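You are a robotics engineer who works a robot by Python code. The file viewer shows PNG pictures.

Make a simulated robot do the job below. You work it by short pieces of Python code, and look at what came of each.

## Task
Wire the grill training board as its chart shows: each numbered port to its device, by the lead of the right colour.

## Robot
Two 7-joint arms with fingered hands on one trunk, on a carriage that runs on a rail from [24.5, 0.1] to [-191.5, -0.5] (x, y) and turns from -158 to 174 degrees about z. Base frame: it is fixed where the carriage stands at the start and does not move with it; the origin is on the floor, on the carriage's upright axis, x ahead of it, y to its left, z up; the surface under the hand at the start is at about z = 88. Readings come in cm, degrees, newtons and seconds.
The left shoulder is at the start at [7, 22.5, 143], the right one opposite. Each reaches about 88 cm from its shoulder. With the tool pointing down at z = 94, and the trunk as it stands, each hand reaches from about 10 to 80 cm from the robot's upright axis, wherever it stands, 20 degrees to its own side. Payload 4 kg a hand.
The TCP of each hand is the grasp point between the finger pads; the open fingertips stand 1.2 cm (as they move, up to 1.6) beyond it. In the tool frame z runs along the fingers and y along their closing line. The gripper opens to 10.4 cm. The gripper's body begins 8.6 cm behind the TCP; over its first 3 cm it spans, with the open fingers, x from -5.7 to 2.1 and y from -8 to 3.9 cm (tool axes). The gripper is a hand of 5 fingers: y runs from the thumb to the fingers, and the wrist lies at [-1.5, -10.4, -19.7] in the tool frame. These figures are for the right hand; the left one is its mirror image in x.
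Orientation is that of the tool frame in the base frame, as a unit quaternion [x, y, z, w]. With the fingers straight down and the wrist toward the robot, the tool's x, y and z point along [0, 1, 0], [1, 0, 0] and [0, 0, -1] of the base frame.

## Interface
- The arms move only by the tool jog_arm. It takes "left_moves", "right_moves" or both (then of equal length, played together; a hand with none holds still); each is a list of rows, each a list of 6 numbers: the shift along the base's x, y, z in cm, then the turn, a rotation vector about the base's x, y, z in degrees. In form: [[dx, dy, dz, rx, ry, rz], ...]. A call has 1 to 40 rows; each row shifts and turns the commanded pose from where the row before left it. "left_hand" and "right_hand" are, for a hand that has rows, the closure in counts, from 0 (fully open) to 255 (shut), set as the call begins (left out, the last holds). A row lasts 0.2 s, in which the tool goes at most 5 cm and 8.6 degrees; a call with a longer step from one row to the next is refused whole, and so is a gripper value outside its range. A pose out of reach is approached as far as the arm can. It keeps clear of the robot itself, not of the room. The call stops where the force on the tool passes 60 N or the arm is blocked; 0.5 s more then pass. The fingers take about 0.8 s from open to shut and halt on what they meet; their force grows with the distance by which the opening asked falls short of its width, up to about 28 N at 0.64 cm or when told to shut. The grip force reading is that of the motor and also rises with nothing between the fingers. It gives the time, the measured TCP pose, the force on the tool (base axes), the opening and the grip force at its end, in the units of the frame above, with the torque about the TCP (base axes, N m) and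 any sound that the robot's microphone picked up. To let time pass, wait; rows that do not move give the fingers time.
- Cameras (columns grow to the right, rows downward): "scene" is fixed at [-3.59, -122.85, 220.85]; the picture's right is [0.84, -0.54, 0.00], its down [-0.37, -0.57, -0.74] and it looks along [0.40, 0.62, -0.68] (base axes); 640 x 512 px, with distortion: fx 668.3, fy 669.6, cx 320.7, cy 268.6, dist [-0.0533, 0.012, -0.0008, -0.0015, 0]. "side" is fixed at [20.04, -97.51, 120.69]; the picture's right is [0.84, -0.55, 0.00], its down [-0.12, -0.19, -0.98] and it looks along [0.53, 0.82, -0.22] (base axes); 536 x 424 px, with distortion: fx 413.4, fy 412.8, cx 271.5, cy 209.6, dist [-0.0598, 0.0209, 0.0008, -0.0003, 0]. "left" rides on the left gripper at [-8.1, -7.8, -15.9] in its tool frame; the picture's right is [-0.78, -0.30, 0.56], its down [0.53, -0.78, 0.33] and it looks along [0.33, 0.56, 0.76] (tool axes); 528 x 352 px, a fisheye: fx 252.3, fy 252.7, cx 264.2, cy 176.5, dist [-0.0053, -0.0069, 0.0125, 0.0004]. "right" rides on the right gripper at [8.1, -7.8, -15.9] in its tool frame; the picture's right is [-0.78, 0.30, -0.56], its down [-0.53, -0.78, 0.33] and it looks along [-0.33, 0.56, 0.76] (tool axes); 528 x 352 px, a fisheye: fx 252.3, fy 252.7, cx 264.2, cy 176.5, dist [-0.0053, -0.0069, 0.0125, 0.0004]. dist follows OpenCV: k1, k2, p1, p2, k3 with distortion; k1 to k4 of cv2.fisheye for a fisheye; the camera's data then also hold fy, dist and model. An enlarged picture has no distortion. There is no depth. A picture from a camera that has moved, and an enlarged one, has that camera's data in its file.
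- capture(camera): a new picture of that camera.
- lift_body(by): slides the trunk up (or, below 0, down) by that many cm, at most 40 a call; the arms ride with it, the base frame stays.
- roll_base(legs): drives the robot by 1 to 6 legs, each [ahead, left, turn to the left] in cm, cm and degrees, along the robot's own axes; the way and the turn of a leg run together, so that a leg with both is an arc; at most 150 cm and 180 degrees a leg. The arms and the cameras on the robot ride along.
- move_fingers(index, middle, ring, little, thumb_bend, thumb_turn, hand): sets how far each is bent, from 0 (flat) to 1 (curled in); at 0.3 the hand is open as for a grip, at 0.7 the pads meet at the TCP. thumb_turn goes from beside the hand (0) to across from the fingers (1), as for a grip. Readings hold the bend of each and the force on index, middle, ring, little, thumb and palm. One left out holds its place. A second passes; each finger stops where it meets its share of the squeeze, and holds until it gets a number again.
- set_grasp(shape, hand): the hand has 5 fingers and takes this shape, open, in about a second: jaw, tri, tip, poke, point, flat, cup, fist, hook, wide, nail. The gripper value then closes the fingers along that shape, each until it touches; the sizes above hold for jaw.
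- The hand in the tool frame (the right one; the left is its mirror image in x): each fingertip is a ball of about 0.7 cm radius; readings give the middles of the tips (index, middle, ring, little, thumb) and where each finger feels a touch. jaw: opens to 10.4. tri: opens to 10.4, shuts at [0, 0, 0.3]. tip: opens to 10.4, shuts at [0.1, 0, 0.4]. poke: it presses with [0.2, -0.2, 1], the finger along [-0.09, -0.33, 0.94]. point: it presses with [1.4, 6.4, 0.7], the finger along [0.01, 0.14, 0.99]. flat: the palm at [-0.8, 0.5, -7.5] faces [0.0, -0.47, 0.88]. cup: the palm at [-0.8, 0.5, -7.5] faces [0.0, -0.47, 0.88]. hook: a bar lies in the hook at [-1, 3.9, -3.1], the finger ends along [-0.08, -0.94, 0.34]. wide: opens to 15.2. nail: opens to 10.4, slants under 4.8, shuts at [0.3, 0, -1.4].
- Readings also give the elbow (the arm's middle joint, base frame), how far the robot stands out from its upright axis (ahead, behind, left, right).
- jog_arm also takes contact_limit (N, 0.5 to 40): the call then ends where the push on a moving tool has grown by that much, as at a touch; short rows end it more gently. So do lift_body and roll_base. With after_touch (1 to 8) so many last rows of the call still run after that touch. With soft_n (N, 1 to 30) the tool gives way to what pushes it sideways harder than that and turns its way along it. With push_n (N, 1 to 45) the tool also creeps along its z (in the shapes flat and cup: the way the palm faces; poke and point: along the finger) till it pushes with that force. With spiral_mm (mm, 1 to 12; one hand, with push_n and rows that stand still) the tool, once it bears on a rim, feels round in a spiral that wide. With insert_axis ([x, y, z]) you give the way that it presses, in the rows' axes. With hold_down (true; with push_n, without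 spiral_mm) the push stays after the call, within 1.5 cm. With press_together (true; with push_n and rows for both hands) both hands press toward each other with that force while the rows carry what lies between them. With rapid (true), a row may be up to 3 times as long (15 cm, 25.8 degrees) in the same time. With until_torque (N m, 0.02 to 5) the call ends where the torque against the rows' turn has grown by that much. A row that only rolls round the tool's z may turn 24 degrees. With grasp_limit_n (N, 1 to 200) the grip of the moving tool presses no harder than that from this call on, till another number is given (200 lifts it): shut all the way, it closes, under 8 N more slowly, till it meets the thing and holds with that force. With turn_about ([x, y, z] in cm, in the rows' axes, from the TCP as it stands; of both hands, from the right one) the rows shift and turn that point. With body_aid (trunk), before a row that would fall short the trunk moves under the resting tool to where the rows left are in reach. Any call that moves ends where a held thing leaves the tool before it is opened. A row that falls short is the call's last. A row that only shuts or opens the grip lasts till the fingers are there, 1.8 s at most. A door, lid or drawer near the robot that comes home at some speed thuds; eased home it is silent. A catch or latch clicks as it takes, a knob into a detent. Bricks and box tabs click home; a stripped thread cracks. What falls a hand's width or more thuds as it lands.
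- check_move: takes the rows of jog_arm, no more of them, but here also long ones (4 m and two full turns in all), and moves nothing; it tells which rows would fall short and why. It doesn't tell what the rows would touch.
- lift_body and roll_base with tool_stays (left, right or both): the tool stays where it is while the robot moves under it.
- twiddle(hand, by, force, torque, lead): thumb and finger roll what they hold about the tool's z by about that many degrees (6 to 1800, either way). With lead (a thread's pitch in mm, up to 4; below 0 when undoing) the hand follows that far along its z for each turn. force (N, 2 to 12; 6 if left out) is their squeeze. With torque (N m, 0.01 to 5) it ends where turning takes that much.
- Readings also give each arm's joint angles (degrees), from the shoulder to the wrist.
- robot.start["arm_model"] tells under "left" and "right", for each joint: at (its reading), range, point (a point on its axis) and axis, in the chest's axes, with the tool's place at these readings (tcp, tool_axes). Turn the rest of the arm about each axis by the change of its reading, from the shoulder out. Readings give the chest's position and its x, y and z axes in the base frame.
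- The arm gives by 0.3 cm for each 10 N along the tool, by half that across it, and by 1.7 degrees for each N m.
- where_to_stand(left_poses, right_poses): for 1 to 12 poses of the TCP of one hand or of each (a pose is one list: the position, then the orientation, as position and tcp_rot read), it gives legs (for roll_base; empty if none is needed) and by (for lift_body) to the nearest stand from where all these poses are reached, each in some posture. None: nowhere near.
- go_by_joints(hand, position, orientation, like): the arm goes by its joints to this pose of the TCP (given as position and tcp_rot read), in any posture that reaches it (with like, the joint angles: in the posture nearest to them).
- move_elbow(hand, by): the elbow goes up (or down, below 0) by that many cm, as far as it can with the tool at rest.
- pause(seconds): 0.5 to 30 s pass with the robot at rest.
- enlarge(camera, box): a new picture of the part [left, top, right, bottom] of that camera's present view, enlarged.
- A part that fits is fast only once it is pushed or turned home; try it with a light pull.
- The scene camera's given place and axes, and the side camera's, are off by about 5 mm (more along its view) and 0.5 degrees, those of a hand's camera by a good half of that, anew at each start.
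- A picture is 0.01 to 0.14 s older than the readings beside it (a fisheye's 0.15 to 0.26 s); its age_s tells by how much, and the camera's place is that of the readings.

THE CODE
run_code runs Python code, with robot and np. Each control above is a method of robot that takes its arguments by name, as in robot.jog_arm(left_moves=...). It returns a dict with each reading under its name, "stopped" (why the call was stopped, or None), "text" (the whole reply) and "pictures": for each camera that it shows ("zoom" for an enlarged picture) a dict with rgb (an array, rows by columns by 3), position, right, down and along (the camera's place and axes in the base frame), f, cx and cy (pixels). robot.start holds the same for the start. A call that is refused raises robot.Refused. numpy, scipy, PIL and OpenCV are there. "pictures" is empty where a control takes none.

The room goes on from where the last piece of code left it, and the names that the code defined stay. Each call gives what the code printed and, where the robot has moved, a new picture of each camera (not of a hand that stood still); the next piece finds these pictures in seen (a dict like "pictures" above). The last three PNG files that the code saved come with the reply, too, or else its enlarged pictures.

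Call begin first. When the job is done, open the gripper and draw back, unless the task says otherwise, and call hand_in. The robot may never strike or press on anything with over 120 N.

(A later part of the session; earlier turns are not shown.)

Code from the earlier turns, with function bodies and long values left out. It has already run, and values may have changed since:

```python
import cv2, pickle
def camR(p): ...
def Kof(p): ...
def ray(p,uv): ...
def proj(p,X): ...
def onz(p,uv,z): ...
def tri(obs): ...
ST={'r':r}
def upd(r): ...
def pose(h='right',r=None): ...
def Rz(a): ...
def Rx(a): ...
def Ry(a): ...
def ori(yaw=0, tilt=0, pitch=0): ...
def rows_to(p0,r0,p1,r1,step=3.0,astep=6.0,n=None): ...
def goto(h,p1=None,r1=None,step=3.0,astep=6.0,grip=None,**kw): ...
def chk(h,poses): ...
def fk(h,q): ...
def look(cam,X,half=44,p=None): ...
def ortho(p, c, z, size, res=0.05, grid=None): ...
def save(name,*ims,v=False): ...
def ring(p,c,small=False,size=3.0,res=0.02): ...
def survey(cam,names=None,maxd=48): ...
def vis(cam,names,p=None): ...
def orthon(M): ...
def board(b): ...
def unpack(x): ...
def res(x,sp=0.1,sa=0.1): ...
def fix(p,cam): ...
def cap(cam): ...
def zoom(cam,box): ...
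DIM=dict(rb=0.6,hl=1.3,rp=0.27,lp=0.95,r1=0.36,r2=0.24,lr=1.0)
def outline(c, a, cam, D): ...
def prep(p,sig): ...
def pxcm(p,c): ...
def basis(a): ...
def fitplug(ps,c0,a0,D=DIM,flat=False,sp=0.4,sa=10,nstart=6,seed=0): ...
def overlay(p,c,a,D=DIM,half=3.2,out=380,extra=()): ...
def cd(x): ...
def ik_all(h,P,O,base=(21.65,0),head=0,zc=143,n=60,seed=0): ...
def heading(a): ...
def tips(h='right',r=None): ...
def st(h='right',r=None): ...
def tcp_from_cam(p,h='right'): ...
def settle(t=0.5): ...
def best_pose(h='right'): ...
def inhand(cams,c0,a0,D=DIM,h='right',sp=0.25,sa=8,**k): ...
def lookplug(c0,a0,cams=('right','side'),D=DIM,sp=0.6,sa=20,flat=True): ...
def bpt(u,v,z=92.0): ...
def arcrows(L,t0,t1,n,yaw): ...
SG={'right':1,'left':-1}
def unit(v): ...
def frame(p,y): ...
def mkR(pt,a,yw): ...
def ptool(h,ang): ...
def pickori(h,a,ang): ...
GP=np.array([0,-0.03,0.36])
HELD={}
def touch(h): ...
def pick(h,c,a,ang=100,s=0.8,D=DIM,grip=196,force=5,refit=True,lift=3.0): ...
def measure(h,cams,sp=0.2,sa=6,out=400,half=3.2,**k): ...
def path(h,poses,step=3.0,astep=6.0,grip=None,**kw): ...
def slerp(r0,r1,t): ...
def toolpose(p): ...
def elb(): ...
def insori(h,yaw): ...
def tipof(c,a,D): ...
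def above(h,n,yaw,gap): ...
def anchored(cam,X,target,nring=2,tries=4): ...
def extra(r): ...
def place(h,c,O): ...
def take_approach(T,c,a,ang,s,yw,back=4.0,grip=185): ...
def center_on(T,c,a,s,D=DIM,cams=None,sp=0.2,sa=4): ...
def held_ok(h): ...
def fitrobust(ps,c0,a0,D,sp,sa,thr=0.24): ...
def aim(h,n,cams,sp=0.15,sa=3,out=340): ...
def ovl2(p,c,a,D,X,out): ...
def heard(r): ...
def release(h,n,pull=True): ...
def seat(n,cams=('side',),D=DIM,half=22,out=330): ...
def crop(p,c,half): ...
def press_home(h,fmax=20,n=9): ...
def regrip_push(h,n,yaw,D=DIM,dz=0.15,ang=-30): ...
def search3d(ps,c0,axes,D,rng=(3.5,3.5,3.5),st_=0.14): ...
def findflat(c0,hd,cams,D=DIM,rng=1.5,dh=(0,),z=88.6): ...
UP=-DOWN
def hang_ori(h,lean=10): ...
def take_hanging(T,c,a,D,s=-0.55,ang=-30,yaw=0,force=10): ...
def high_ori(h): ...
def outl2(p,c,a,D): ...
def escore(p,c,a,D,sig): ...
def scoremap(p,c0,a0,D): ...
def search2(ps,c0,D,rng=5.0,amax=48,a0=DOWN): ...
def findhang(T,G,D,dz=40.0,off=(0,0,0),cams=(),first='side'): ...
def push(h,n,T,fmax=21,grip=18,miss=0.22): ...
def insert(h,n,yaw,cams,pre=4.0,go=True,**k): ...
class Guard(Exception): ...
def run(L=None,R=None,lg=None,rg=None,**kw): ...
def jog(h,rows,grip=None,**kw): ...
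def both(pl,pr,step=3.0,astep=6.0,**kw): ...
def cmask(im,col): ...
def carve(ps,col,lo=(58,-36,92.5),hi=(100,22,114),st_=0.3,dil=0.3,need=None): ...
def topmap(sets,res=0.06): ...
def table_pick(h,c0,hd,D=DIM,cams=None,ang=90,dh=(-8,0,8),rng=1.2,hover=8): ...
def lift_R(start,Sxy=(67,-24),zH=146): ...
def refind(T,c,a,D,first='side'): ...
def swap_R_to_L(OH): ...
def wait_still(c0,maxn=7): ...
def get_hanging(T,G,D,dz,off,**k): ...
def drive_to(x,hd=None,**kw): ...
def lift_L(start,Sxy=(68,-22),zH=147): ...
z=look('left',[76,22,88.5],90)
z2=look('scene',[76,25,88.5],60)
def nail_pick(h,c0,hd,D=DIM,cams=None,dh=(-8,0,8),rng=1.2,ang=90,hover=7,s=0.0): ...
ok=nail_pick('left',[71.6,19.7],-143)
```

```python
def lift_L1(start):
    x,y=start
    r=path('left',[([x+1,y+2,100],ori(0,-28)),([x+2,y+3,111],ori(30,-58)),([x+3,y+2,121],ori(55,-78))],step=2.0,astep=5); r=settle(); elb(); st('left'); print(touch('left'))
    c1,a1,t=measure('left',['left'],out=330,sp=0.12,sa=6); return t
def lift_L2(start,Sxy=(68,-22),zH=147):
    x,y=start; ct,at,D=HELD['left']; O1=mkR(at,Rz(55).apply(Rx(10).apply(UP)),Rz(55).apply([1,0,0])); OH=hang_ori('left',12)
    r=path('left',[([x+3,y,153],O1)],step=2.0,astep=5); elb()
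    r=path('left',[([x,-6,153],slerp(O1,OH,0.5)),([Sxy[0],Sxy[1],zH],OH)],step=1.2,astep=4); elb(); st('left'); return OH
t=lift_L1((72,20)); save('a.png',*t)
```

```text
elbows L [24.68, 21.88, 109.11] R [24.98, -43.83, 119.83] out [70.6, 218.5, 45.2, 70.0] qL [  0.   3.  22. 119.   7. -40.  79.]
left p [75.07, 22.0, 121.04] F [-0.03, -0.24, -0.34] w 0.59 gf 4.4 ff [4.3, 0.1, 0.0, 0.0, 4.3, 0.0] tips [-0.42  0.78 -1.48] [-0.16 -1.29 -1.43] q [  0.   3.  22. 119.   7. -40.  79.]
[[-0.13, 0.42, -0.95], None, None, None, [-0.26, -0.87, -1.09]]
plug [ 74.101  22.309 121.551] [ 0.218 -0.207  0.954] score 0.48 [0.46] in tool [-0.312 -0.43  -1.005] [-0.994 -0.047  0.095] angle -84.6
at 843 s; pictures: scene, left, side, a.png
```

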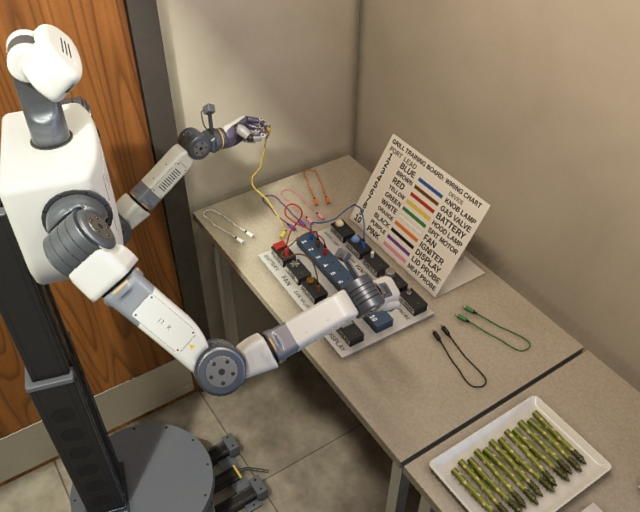

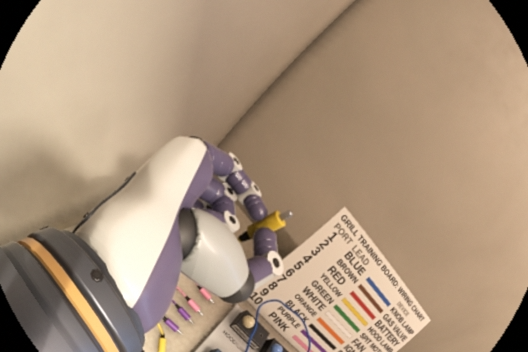

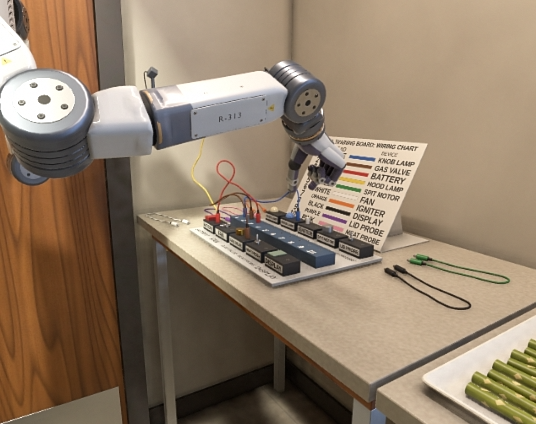

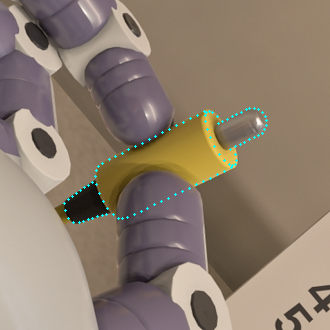

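```python
OH=lift_L2((72,20))
r=goto('right',[67,-34,108],ori(0,30))
ok=get_hanging('right','left',DIM,39.4,(0,1.5,0)); print(ok); st('left')
```

```text
elbows L [47.86, 26.26, 122.28] R [24.98, -43.83, 119.83] out [70.6, 218.5, 43.2, 70.0] qL [ 45.  22.  10. 128.   7. -90.  96.]
elbows L [50.66, 18.59, 124.71] R [24.91, -43.68, 119.65] out [70.6, 218.5, 35.4, 70.0] qL [ 54.  12. -34. 108.  29. -60. 107.]
left p [67.89, -22.09, 146.93] F [-0.2, 0.7, 0.2] w 0.52 gf 5.3 ff [4.1, 0.0, 0.0, 0.1, 4.2, 0.0] tips [-0.39  0.78 -1.44] [-0.26 -1.34 -1.41] q [ 54.  12. -34. 108.  29. -60. 107.]
still [3055, 0]
search [ 66.522 -19.594 107.392] [ 0.007  0.033 -0.999] 0.55 rel [ -1.338   2.376 -39.598]
hang [ 66.536 -19.552 107.383] [-0.002  0.002 -1.   ] [0.58, 0.58]
take err [ 0.118  0.035 -0.033] score 0.53
right p [66.72, -19.56, 108.12] F [0.13, 0.03, -0.18] w 0.68 gf 10.2 ff [10.0, 0.0, 0.0, 0.1, 10.1, 0.0] tips [0.16 1.04 0.37] [ 0.01 -1.21  0.29] q [ 33.  19. -31.  88.  47. -63.  24.]
[[0.02, 0.49, 0.41], None, None, None, [-0.06, -0.72, 0.26]]
True
left p [67.86, -21.97, 146.99] F [0.02, -0.11, -0.49] w 0.52 gf 5.5 ff [4.7, 0.0, 0.0, 0.0, 4.7, 0.0] tips [-0.43  0.76 -1.37] [-0.13 -1.27 -1.52] q [ 54.  12. -34. 108.  29. -60. 107.]
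at 875 s; pictures: scene, right, left, side, a.png
```

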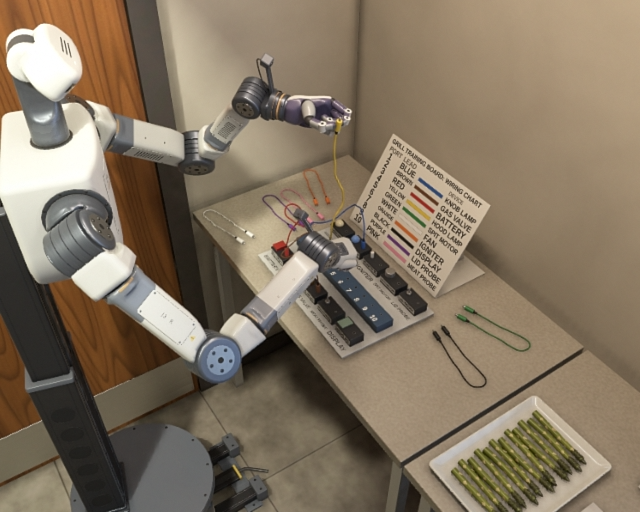

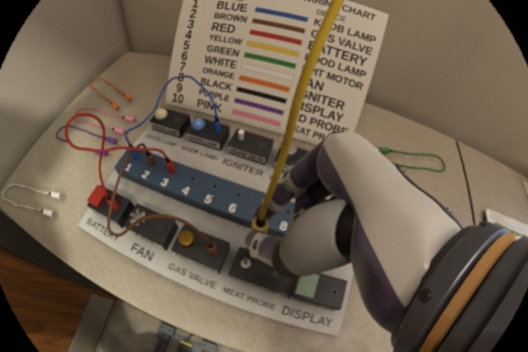

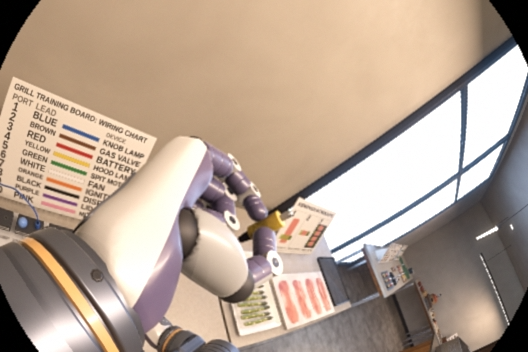

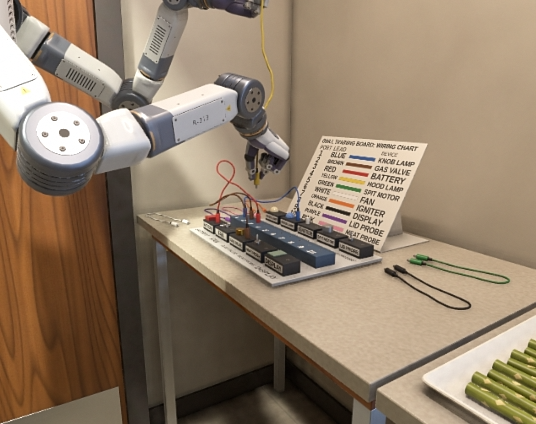

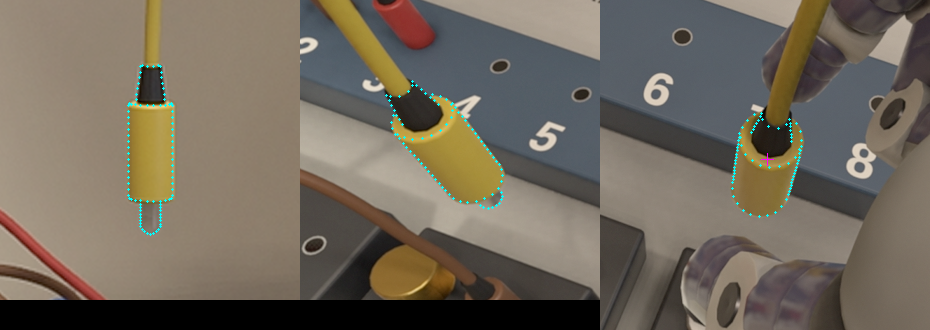

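```python
def swap_L_to_R(OH,dy=0):
    OR=high_ori('right')
    r=both(([67,-12+dy,135],OH),([69,-30+dy,119],slerp(pose('right')[1],OR,0.5)),step=2.5)
    r=both(([67,-11+dy,126],OH),([71,-30+dy,133],OR),step=2.5)
    r=both(([66,-18+dy,121],OH),([71,-25+dy,143],OR),step=2.0); elb(); st('right')
    r=jog('left',[[0]*6]*3,grip=150); HELD.pop('left')
    r=goto('left',[66,-12+dy,120],OH); r=upd(robot.set_grasp(shape='tip',hand='left'))
    r=path('left',[([66,-14+dy,109],ori(0,-30))],grip=180); elb()
swap_L_to_R(OH)
ok=get_hanging('left','right',DIM,35.3,(-6,-0.5,0)); print(ok)
if ok: r=jog('right',[[0,-0.5,-1.5,0,0,0]]*2)
```

```text
elbows L [34.14, 23.29, 111.12] R [34.47, -46.44, 134.39] out [68.0, 218.4, 35.7, 70.0] qL [ 16.  12. -28. 105.  30. -30.  79.]
right p [71.11, -25.04, 142.95] F [0.0, 0.3, 0.4] w 0.65 gf 9.9 ff [9.6, 0.0, 0.0, 0.0, 9.6, 0.0] tips [0.2  0.86 0.33] [ 0.1  -1.24  0.27] q [ 70.  30. -36.  92.  80. -71. -76.]
elbows L [41.14, 23.37, 114.93] R [34.2, -46.0, 134.35] out [67.9, 218.5, 38.1, 69.9] qL [ 30.  16. -42. 102.  12. -71.  72.]
still [0]
search [ 61.553 -23.68  103.515] [ 0.441 -0.128 -0.888] 0.35 rel [ -9.567   1.44  -39.345]
hang [ 61.555 -23.678 103.508] [ 0.441 -0.118 -0.89 ] [0.51, 0.25]
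search [ 61.47  -23.826 103.555] [ 0.435 -0.145 -0.889] 0.34 rel [ -9.65    1.294 -39.305]
hang [ 61.525 -23.774 103.547] [ 0.439 -0.109 -0.892] [0.49, 0.26]
False
at 902 s; pictures: scene, right, left, side, a.png
```

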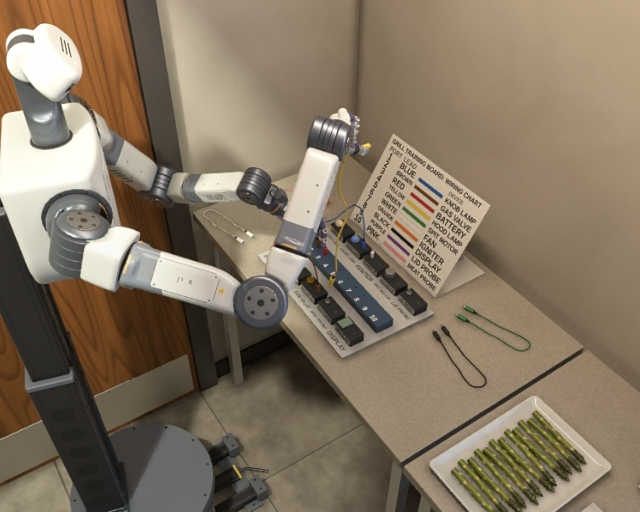

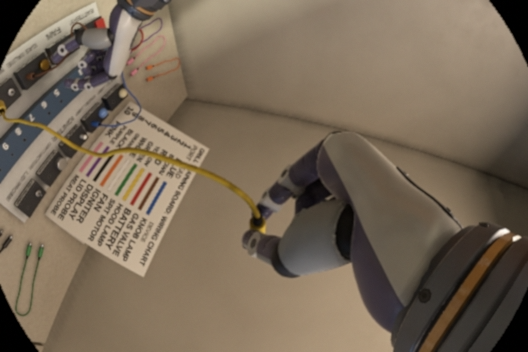

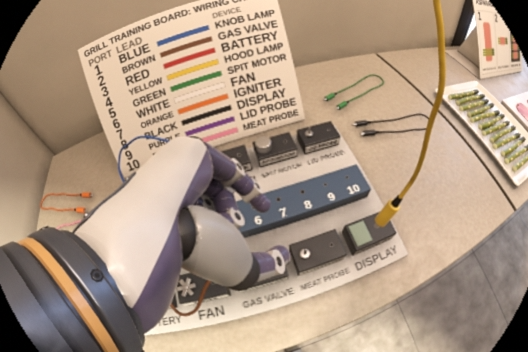

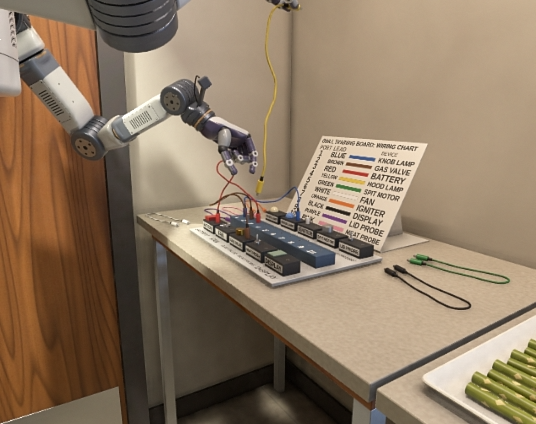

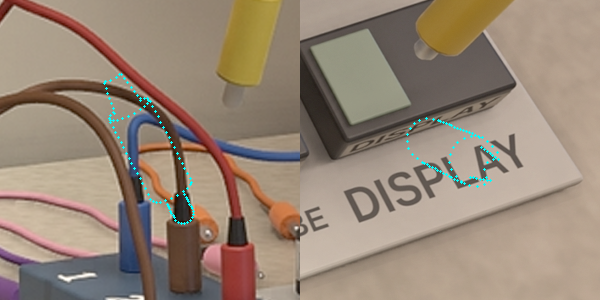

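```python
def cmask(im,col):
    hsv=cv2.cvtColor(im,cv2.COLOR_RGB2HSV).astype(int); H,Sa,V=hsv[...,0]*2,hsv[...,1],hsv[...,2]
    m={'blue':(H>205)&(H<240)&(Sa>100)&(V>60),'brown':(H>8)&(H<28)&(Sa>105)&(V<190)&(V>35),'red':((H>350)|(H<8))&(Sa>120)&(V>60),'yellow':(H>38)&(H<62)&(Sa>115)&(V>80),
       'green':(H>85)&(H<160)&(Sa>80),'orange':(H>12)&(H<32)&(Sa>150)&(V>90),'purple':(H>255)&(H<305)&(Sa>85),'pink':((H>320)|(H<6))&(Sa>55)&(Sa<150)&(V>90),
       'white':(Sa<60)&(V>130),'black':(V<70)&(Sa<110)}[col]
    return m.astype(np.uint8)
CUR={'col':'yellow'}
_scoremap=scoremap
def scoremap(p,c0,a0,D):
    m,s=_scoremap(p,c0,a0,D)
    if not CUR['col']: return m,s
    key='cm'+CUR['col']
    if key not in p: p[key]=cv2.resize(cmask(p['rgb'],CUR['col']).astype(np.float32),m.shape[::-1],interpolation=cv2.INTER_AREA)
    v=unit(p['position']-c0); n=unit(np.cross(a0,v)); w=np.cross(n,a0)
    pts=np.array([c0+a0*x+n*y+w*0.4 for x in np.linspace(-1,1,5) for y in(-0.35,0,0.35)]); off=(proj(p,pts)-proj(p,c0))*s; H,W=m.shape
    cov=np.mean([cv2.warpAffine(p[key],np.array([[1,0,-o[0]],[0,1,-o[1]]],np.float32),(W,H)) for o in off],0)
    return m*(0.3+0.7*np.minimum(1,cov/0.7)),s
z=look('side',[75,22,89],45); z2=look('side',[92,-40,89],45)
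def cshow(im):
    o=im//3
    for col,rgb in dict(green=(0,255,0),orange=(255,128,0),purple=(160,0,255),pink=(255,150,200),white=(255,255,255),black=(0,0,255),yellow=(255,255,0)).items(): o[cmask(im,col)>0]=rgb
    return o
save('b.png',cshow(z['rgb']),cshow(z2['rgb']))
ok=get_hanging('left','right',DIM,35.5,(-5,0,0)); print(ok)
if ok: r=jog('right',[[0,-0.5,-1.5,0,0,0]]*2)
```

```text
still [926, 0]
search [ 64.14  -24.334 106.451] [-0.074  0.33  -0.941] 0.52 rel [ -6.98    0.776 -36.409]
hang [ 64.129 -24.335 106.452] [-0.071  0.328 -0.942] [0.53, 0.59]
take err [0.081 0.022 0.139] score 0.59
left p [64.28, -24.43, 107.49] F [-0.11, 0.07, -0.09] w 0.35 gf 6.3 ff [5.2, 0.0, 0.0, 0.0, 4.9, 0.1] tips [-0.12  0.74  0.32] [-0.01 -1.28  0.3 ] q [ 47.  -2. -59.  78.  10. -87.  78.]
[[-0.35, 0.32, 0.52], None, None, None, [-0.3, -0.85, 0.48]]
True
at 916 s; pictures: scene, right, left, side, b.png, a.png
```

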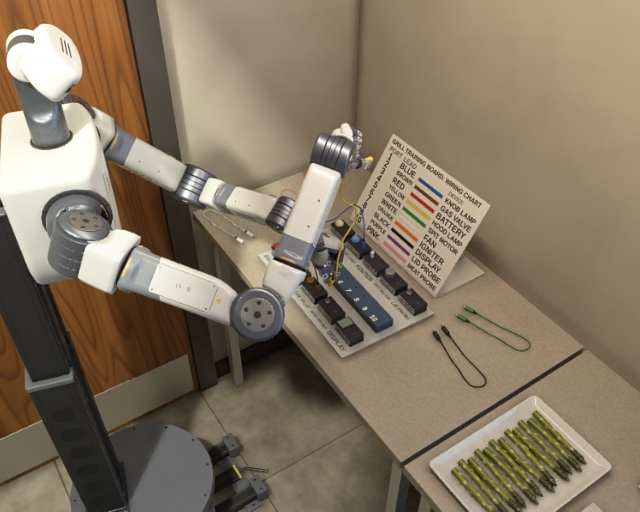

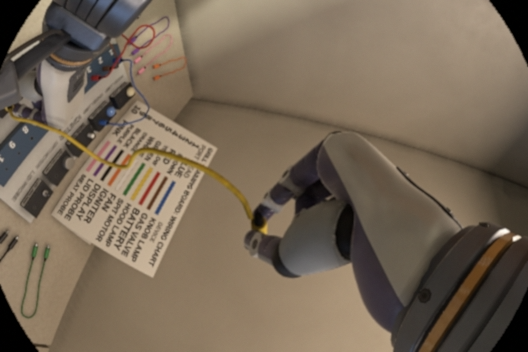

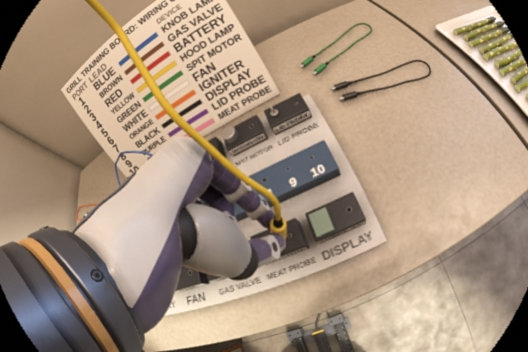

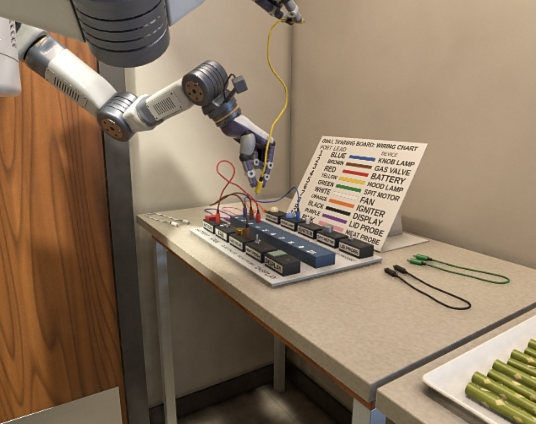

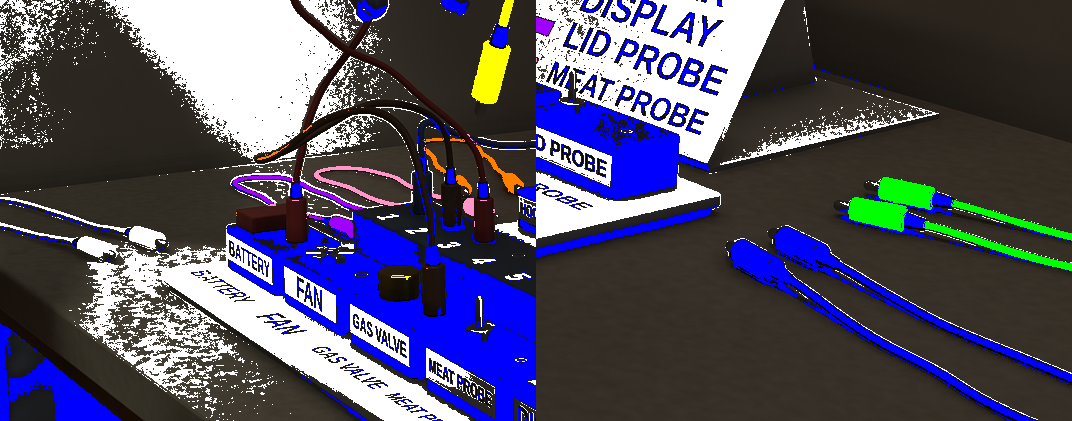

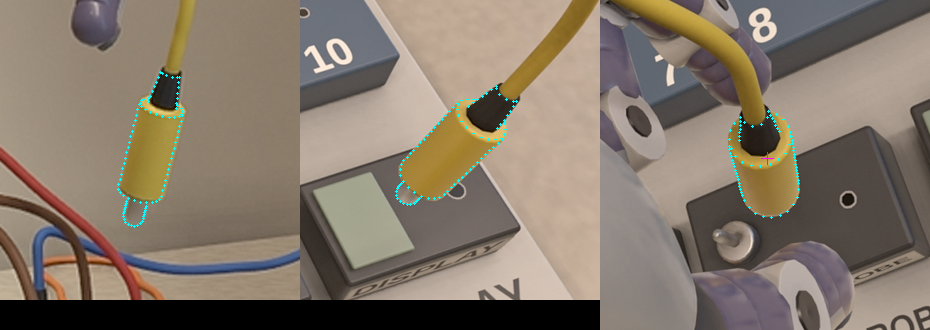

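```python
import inspect
print(GP, SG)
st('left'); st('right'); print(touch('left')); elb()
pl=cap('left'); ps_=cap('side'); psc=cap('scene')
save('a.png',pl['rgb'],ps_['rgb'])
save('b.png',psc['rgb'])
P=pose('left')[0]
save('c.png',look('left',P,70)['rgb'],look('side',P,40)['rgb'])
```

```text
[ 0.   -0.03  0.36] {'right': 1, 'left': -1}
left p [64.27, -24.47, 107.47] F [0.6, -0.2, -1.0] w 0.34 gf 5.9 ff [5.0, 0.0, 0.1, 0.0, 4.7, 0.0] tips [-0.12  0.74  0.32] [-0.01 -1.28  0.3 ] q [ 47.  -2. -59.  78.  10. -87.  78.]
right p [71.15, -26.11, 139.95] F [-0.5, 0.6, 0.8] w 0.65 gf 9.6 ff [9.3, 0.0, 0.0, 0.1, 9.3, 0.1] tips [0.03 1.   0.35] [ 0.09 -1.23  0.28] q [ 66.  31. -35.  93.  80. -69. -79.]
[[-0.34, 0.29, 0.51], None, None, None, [-0.26, -0.76, 0.51]]
elbows L [45.98, 10.5, 120.78] R [33.22, -46.68, 132.54] out [68.3, 218.5, 28.7, 70.0] qL [ 47.  -2. -59.  78.  10. -87.  78.]
at 916 s; pictures: a.png, b.png, c.png
```

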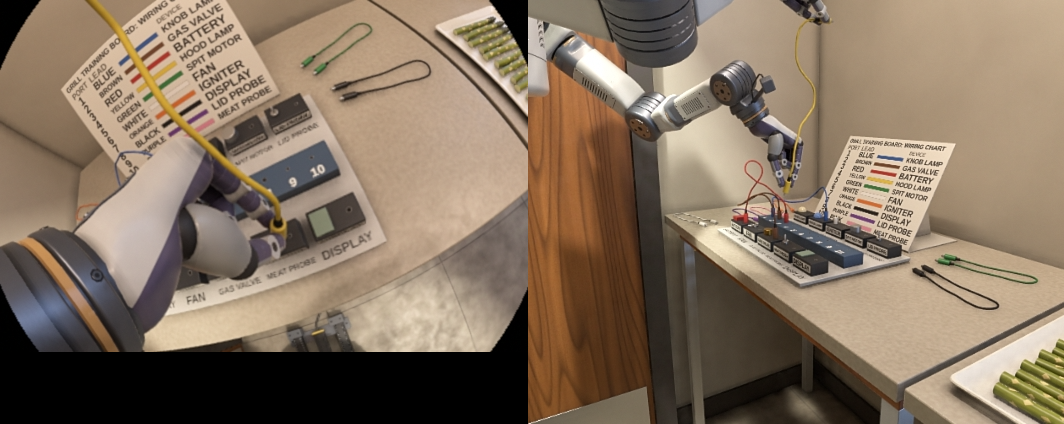

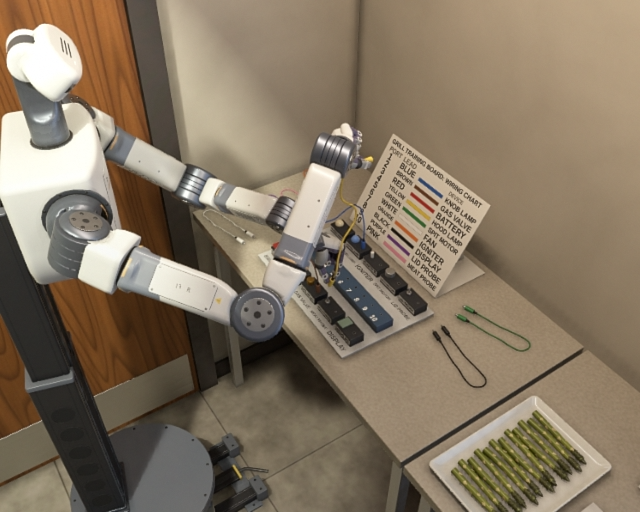

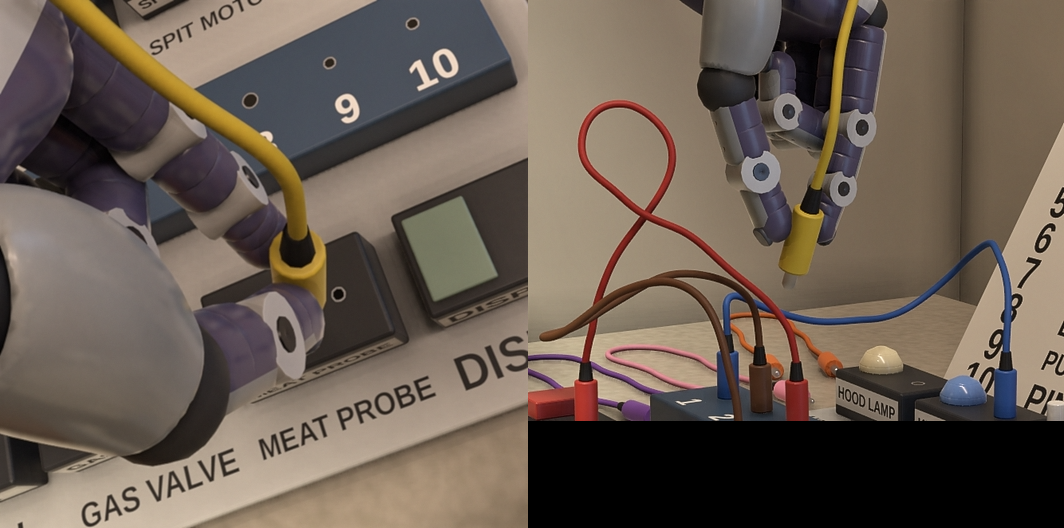

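```python
r=jog('right',[[0,0,0.75,0,0,0]]*4); r=settle(0.5); st('left'); print(touch('left'))
r=jog('left',[[0]*6]*4,grip=180); HELD.pop('left',None)
P,R=pose('left'); u=R.apply([0,0,1.]); u[2]=0; u=unit(u); print(u)
r=goto('left',P-5*u+[0,0,0.5],R,step=1.5)
r=settle(3)
wait_still(pose('right')[0]+[-5,0,-35.5])
c,a,ok,t=findhang('left','right',DIM,dz=35.5,off=(-5,0,0)); print(ok)
save('a.png',*t); st('left'); st('right')
```

```text
left p [64.28, -24.43, 107.49] F [0.1, 0.02, -0.17] w 0.42 gf 6.1 ff [5.2, 0.0, 0.1, 0.0, 5.1, 0.0] tips [-0.12  0.74  0.32] [-0.13 -1.23  0.27] q [ 47.  -2. -59.  78.  10. -87.  78.]
[[-0.27, 0.25, 0.52], None, None, None, [-0.34, -0.75, 0.4]]
[-0.301 -0.954  0.   ]
still [0]
search [ 64.309 -25.456 106.441] [-0.092  0.316 -0.944] 0.48 rel [ -6.831   0.554 -36.549]
hang [ 64.3   -25.447 106.43 ] [-0.097  0.324 -0.941] [0.5, 0.48]
True
left p [65.86, -19.63, 108.03] F [0.43, -0.04, 0.28] w 3.08 gf 0.0 ff [0.0, 0.0, 0.1, 0.0, 0.0, 0.1] tips [0.06 2.36 0.37] [ 0.   -2.35  0.32] q [ 46.   5. -57.  85.  12. -87.  76.]
right p [71.14, -26.01, 142.99] F [0.12, 0.17, -0.65] w 0.56 gf 10.2 ff [8.9, 0.0, 0.0, 0.1, 9.0, 0.1] tips [0.11 1.06 0.36] [-0.02 -1.17  0.3 ] q [ 70.  30. -35.  91.  81. -71. -78.]
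at 927 s; pictures: scene, right, left, side, a.png
```

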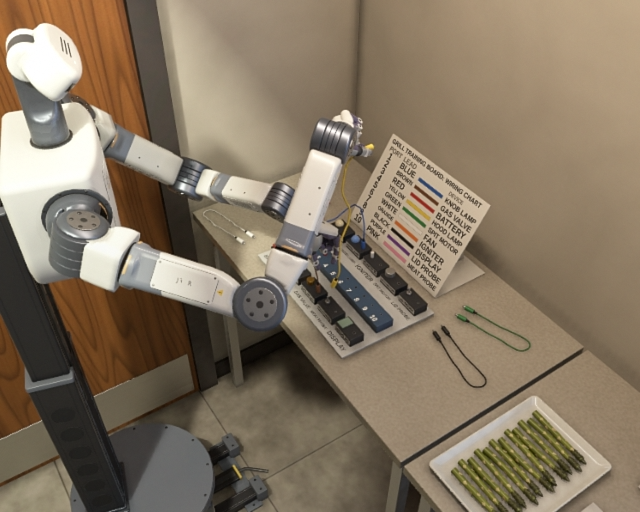

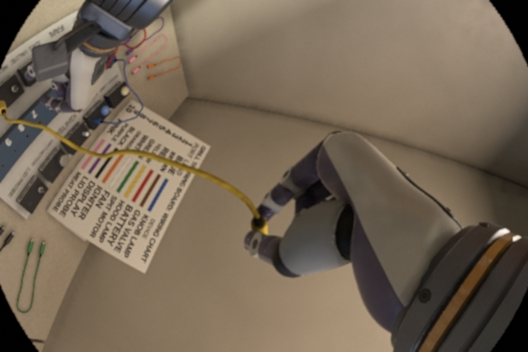

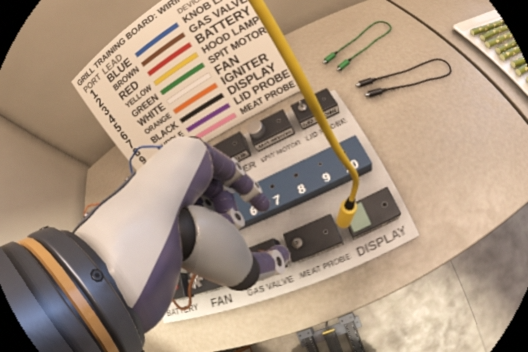

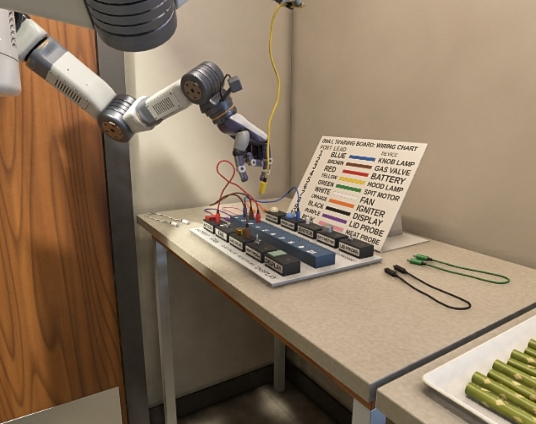

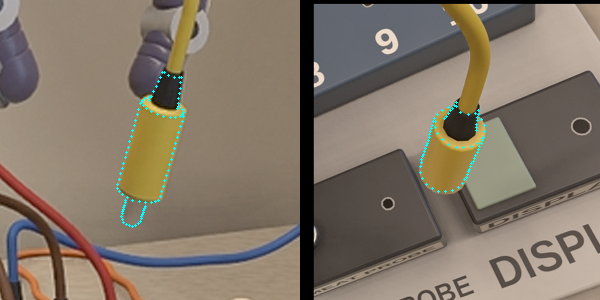

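```python
def take_hanging(T,c,a,D,s=-0.55,ang=-30,yaw=0,force=10):
    P,O,u=take_approach(T,c,a,ang,s,Rz(yaw).apply([1,0,0]))
    r=goto(T,P-3.5*u,O,step=2,grip=180); p,R=best_pose(T); d=P-p
    r=jog(T,[list(d/5)+[0,0,0]]*5); r=settle(0.8)
    for k in range(4):
        z=look(T,c,44); c2,a2,sc=fitplug([z],c,a,D,sp=0.2,sa=3); v=unit(c2-z['position']); c2=c2+v*(c[2]-c2[2])/v[2]
        p,R=toolpose(z); e=c2+s*a2-(p+R.apply(GP)); print('take err',e,'tool',R.inv().apply(e),'score %.2f'%sc); t=[overlay(z,c2,a2,D,out=330,extra=[p+R.apply(GP)])]
        if sc<0.35: print('poor fit'); return False,t
        if np.linalg.norm(e)>0.04: r=jog(T,[list(e)+[0,0,0]])
        if abs(R.inv().apply(e)[0])<0.12 and np.linalg.norm(e)<0.3: break
        if k==3: print('not converging'); return False,t
        r=settle(0.6); c=c2
    r=jog(T,[[0]*6]*6,grip=255,grasp_limit_n=force); st(T); print(touch(T))
    if held_ok(T):
        f=np.array(ST['r'][T+'_fingertips']); at=R.inv().apply(a2); HELD[T]=(GP+[0,(f[0,1]+f[4,1])/2,0]-s*at,at,D); return True,t
    return False,t
ok,t2=take_hanging('left',c,a,DIM,ang=-37); print(ok); save('a.png',*t2,look('side',pose('left')[0],40)['rgb']); elb()
```

```text
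take err [ 0.104 -0.119 -0.113] tool [-0.084  0.11   0.136] score 0.60
left p [64.38, -25.49, 107.4] F [-0.04, -0.21, 0.16] w 0.57 gf 4.7 ff [4.0, 0.1, 0.1, 0.0, 4.0, 0.1] tips [-0.1   0.76  0.43] [ 0.01 -1.37  0.31] q [ 46.  -1. -58.  79.  11. -81.  81.]
[[-0.32, 0.28, 0.57], None, None, None, [-0.33, -0.86, 0.46]]
True
elbows L [45.58, 11.23, 120.03] R [33.99, -46.63, 134.59] out [68.3, 218.5, 28.9, 69.9] qL [ 46.  -1. -58.  79.  11. -81.  81.]
at 933 s; pictures: scene, left, side, a.png
```

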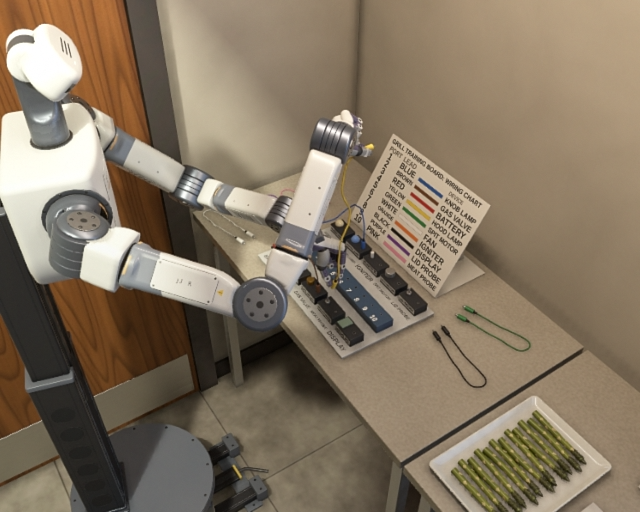

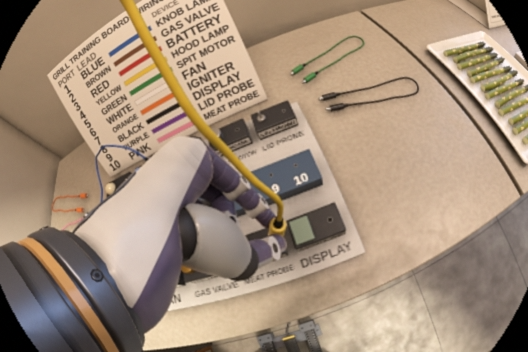

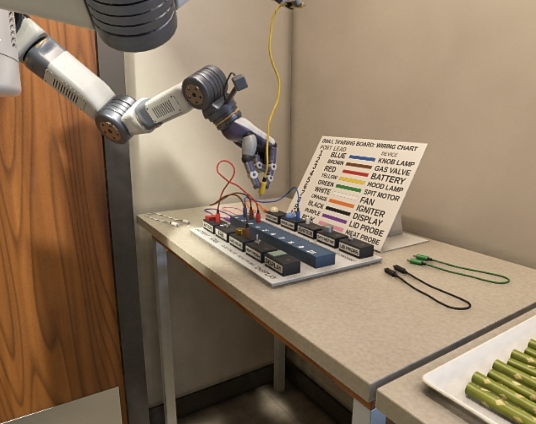

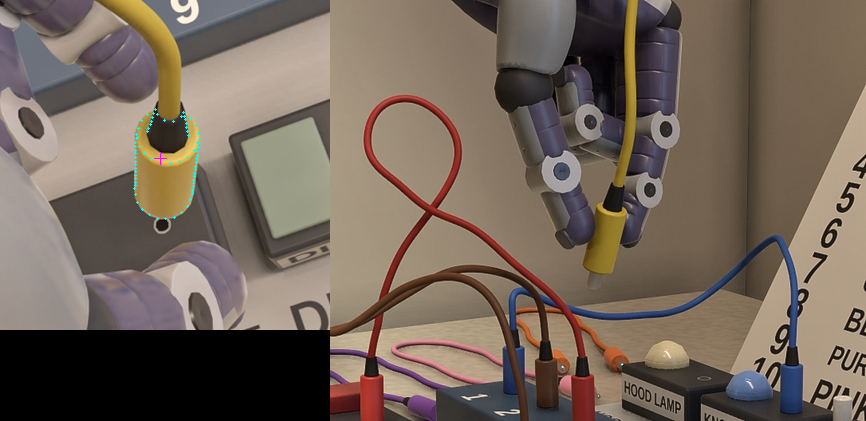

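```python
r=settle(1.0); st('left'); print(touch('left'))
c1,a1,t=measure('left',['left','side'],out=500,sp=0.2,sa=6); print(HELD['left'][:2])
ct,at,D=HELD['left']; f=np.array(ST['r']['left_fingertips'])
for i in (0,4):
    d=f[i]-ct; s_=d@at; perp=d-s_*at; print(i,'s',round(s_,2),'perp',perp,np.linalg.norm(perp))
save('a.png',*t)
```

```text
left p [64.37, -25.49, 107.4] F [0.1, 0.12, 0.06] w 0.57 gf 4.3 ff [4.0, 0.1, 0.0, 0.1, 4.0, 0.0] tips [-0.1   0.76  0.43] [ 0.01 -1.37  0.31] q [ 46.  -1. -58.  79.  11. -81.  81.]
[[-0.22, 0.33, 0.41], None, None, None, [-0.31, -1.0, 0.52]]
plug [ 63.879 -26.03  106.629] [-0.061  0.332 -0.941] score 0.48 [0.43, 0.54] in tool [-0.231 -0.492  0.823] [0.605 0.034 0.796] angle 37.2
(array([-0.231, -0.492,  0.823]), array([0.605, 0.034, 0.796]))
0 s -0.19 perp [ 0.247  1.259 -0.241] 1.305049382319121
4 s -0.29 perp [ 0.418 -0.868 -0.28 ] 1.0032016660079246
at 934 s; pictures: scene, side, a.png
```

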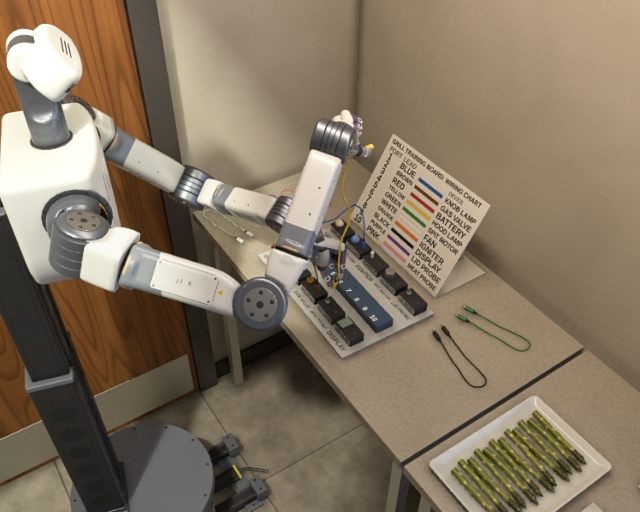

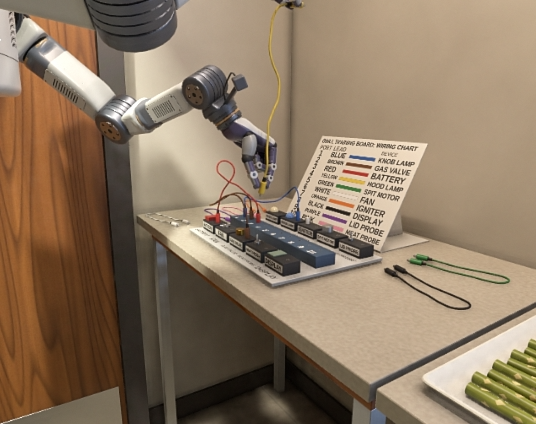

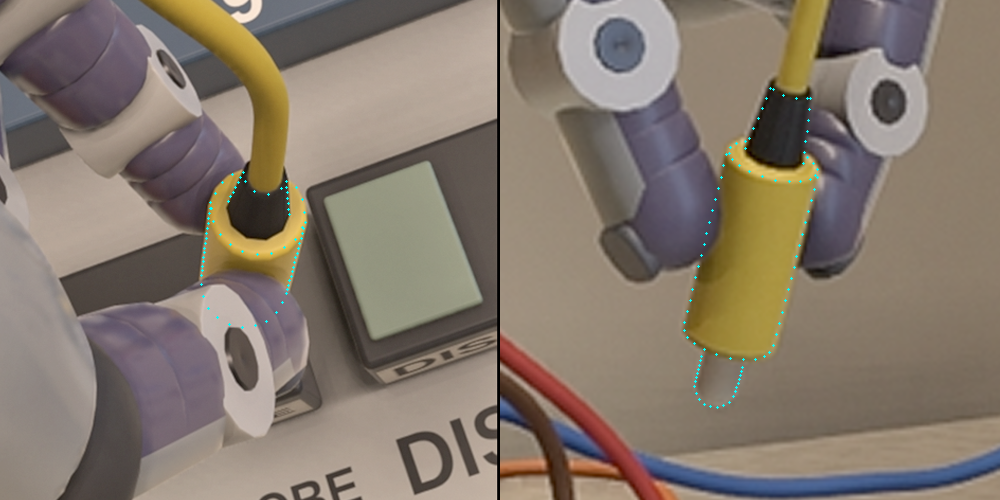

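```python
P,R=best_pose('left')
zs=look('side',P+[0,0,7],36); zl=cap('left'); zl2=look('left',P+[0,0,3],100)
def ymask(p):
    hsv=cv2.cvtColor(p['rgb'],cv2.COLOR_RGB2HSV); return ((hsv[...,0]>=18)&(hsv[...,0]<=30)&(hsv[...,1]>170)&(hsv[...,2]>90)).astype(np.uint8)
ms=ymask(zs); ml=ymask(zl)
dts=cv2.distanceTransform(ms,cv2.DIST_L2,3); dtl=cv2.distanceTransform(ml,cv2.DIST_L2,3)
for dz in np.arange(2,15,1.5):
    xs=np.arange(-5,5,0.05); X,Y=np.meshgrid(P[0]+xs,P[1]+xs); Q=np.c_[X.ravel(),Y.ravel(),np.full(X.size,P[2]+dz)]
    def samp(p,dt):
        uv=proj(p,Q); u=np.clip(uv[:,0].round().astype(int),0,dt.shape[1]-1); v=np.clip(uv[:,1].round().astype(int),0,dt.shape[0]-1); return dt[v,u]
    s_=samp(zs,dts)*samp(zl,dtl); k=s_.argmax(); print(dz,round(float(s_[k]),1),Q[k],'tool',R.inv().apply(Q[k]-P))
save('a.png',zs['rgb'],zl2['rgb'],look('right',P,40)['rgb'])
```

```text
2.0 7.1 [ 64.018 -26.891 109.295] tool [-1.868 -0.62  -1.452]
3.5 7.3 [ 64.118 -27.341 110.795] tool [-2.757 -0.668 -2.744]
5.0 10.8 [ 64.268 -27.291 112.295] tool [-3.174 -0.651 -4.194]
6.5 11.1 [ 64.318 -27.041 113.795] tool [-3.394 -0.728 -5.697]
8.0 12.7 [ 64.618 -26.691 115.295] tool [-3.534 -0.552 -7.25 ]
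9.5 17.6 [ 64.868 -26.541 116.795] tool [-3.862 -0.432 -8.738]
11.0 17.6 [ 65.018 -26.391 118.295] tool [ -4.183  -0.412 -10.218]
12.5 19.1 [ 65.318 -26.241 119.795] tool [ -4.513  -0.243 -11.71 ]
14.0 22.2 [ 66.068 -26.191 121.295] tool [ -4.964   0.372 -13.205]
at 934 s; pictures: a.png
```

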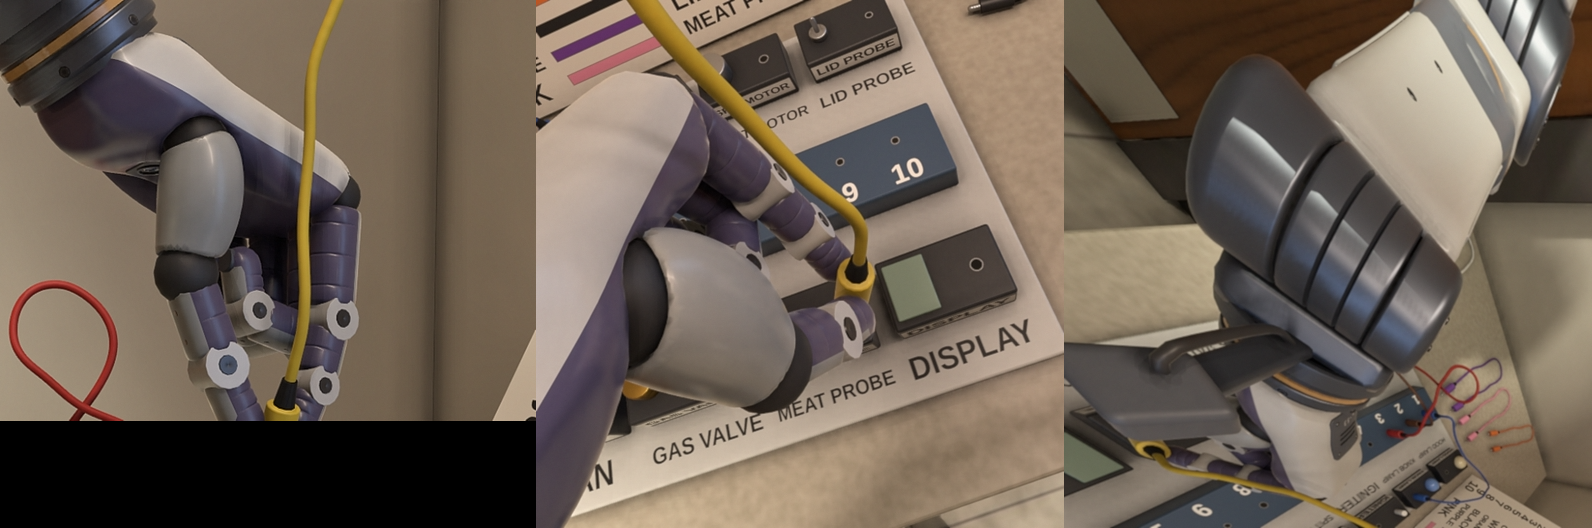

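```python
r=jog('left',[[0]*6]*4,grip=195); HELD.pop('left',None); r=settle(3); st('left')
ims=[]
def peek(T,c,a,D=DIM,s=-0.55):
    z=look(T,c,44); c2,a2,sc=fitplug([z],c,a,D,sp=0.25,sa=3); v=unit(c2-z['position']); c2=c2+v*(c[2]-c2[2])/v[2]
    p,R=toolpose(z); f=np.array(ST['r'][T+'_fingertips']); e=c2+s*a2-(p+R.apply(GP)); et=R.inv().apply(e); at=R.inv().apply(a2); uo=np.array([-at[2],0,at[0]])*(-SG[T])
    print('err tool',et,'outward %.2f'%(et@uo),'score %.2f'%sc,'tips',f[0],f[4]); return c2,a2,e,overlay(z,c2,a2,D,out=330,extra=[p+R.apply(GP),p+R.apply(f[0]),p+R.apply(f[4])])
for k in range(3):
    c2,a2,e,im=peek('left',c,a); ims.append(im); r=settle(0.4)
save('a.png',*ims)
```

```text
left p [64.37, -25.49, 107.4] F [-0.08, -0.02, -0.11] w 2.38 gf 0.1 ff [0.0, 0.0, 0.0, 0.0, 0.0, 0.0] tips [-0.08  2.01  0.35] [ 0.04 -1.99  0.33] q [ 46.  -1. -58.  79.  11. -81.  81.]
err tool [-0.163 -0.103  0.015] outward 0.14 score 0.58 tips [-0.08  2.01  0.35] [ 0.04 -1.99  0.33]
Traceback (most recent call last):
  File "code95", line 9, in <module>
    c2,a2,e,im=peek('left',c,a); ims.append(im); r=settle(0.4)
                                                   ~~~~~~^^^^^
  File "code22", line 2, in settle
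    def settle(t=0.5): return upd(robot.pause(seconds=t))
                                  ~~~~~~~~~~~^^^^^^^^^^^
Refused: 0.4 is not a number from 0.5 to 30
at 939 s; pictures: scene, left, side, 1545_zoom.png
```

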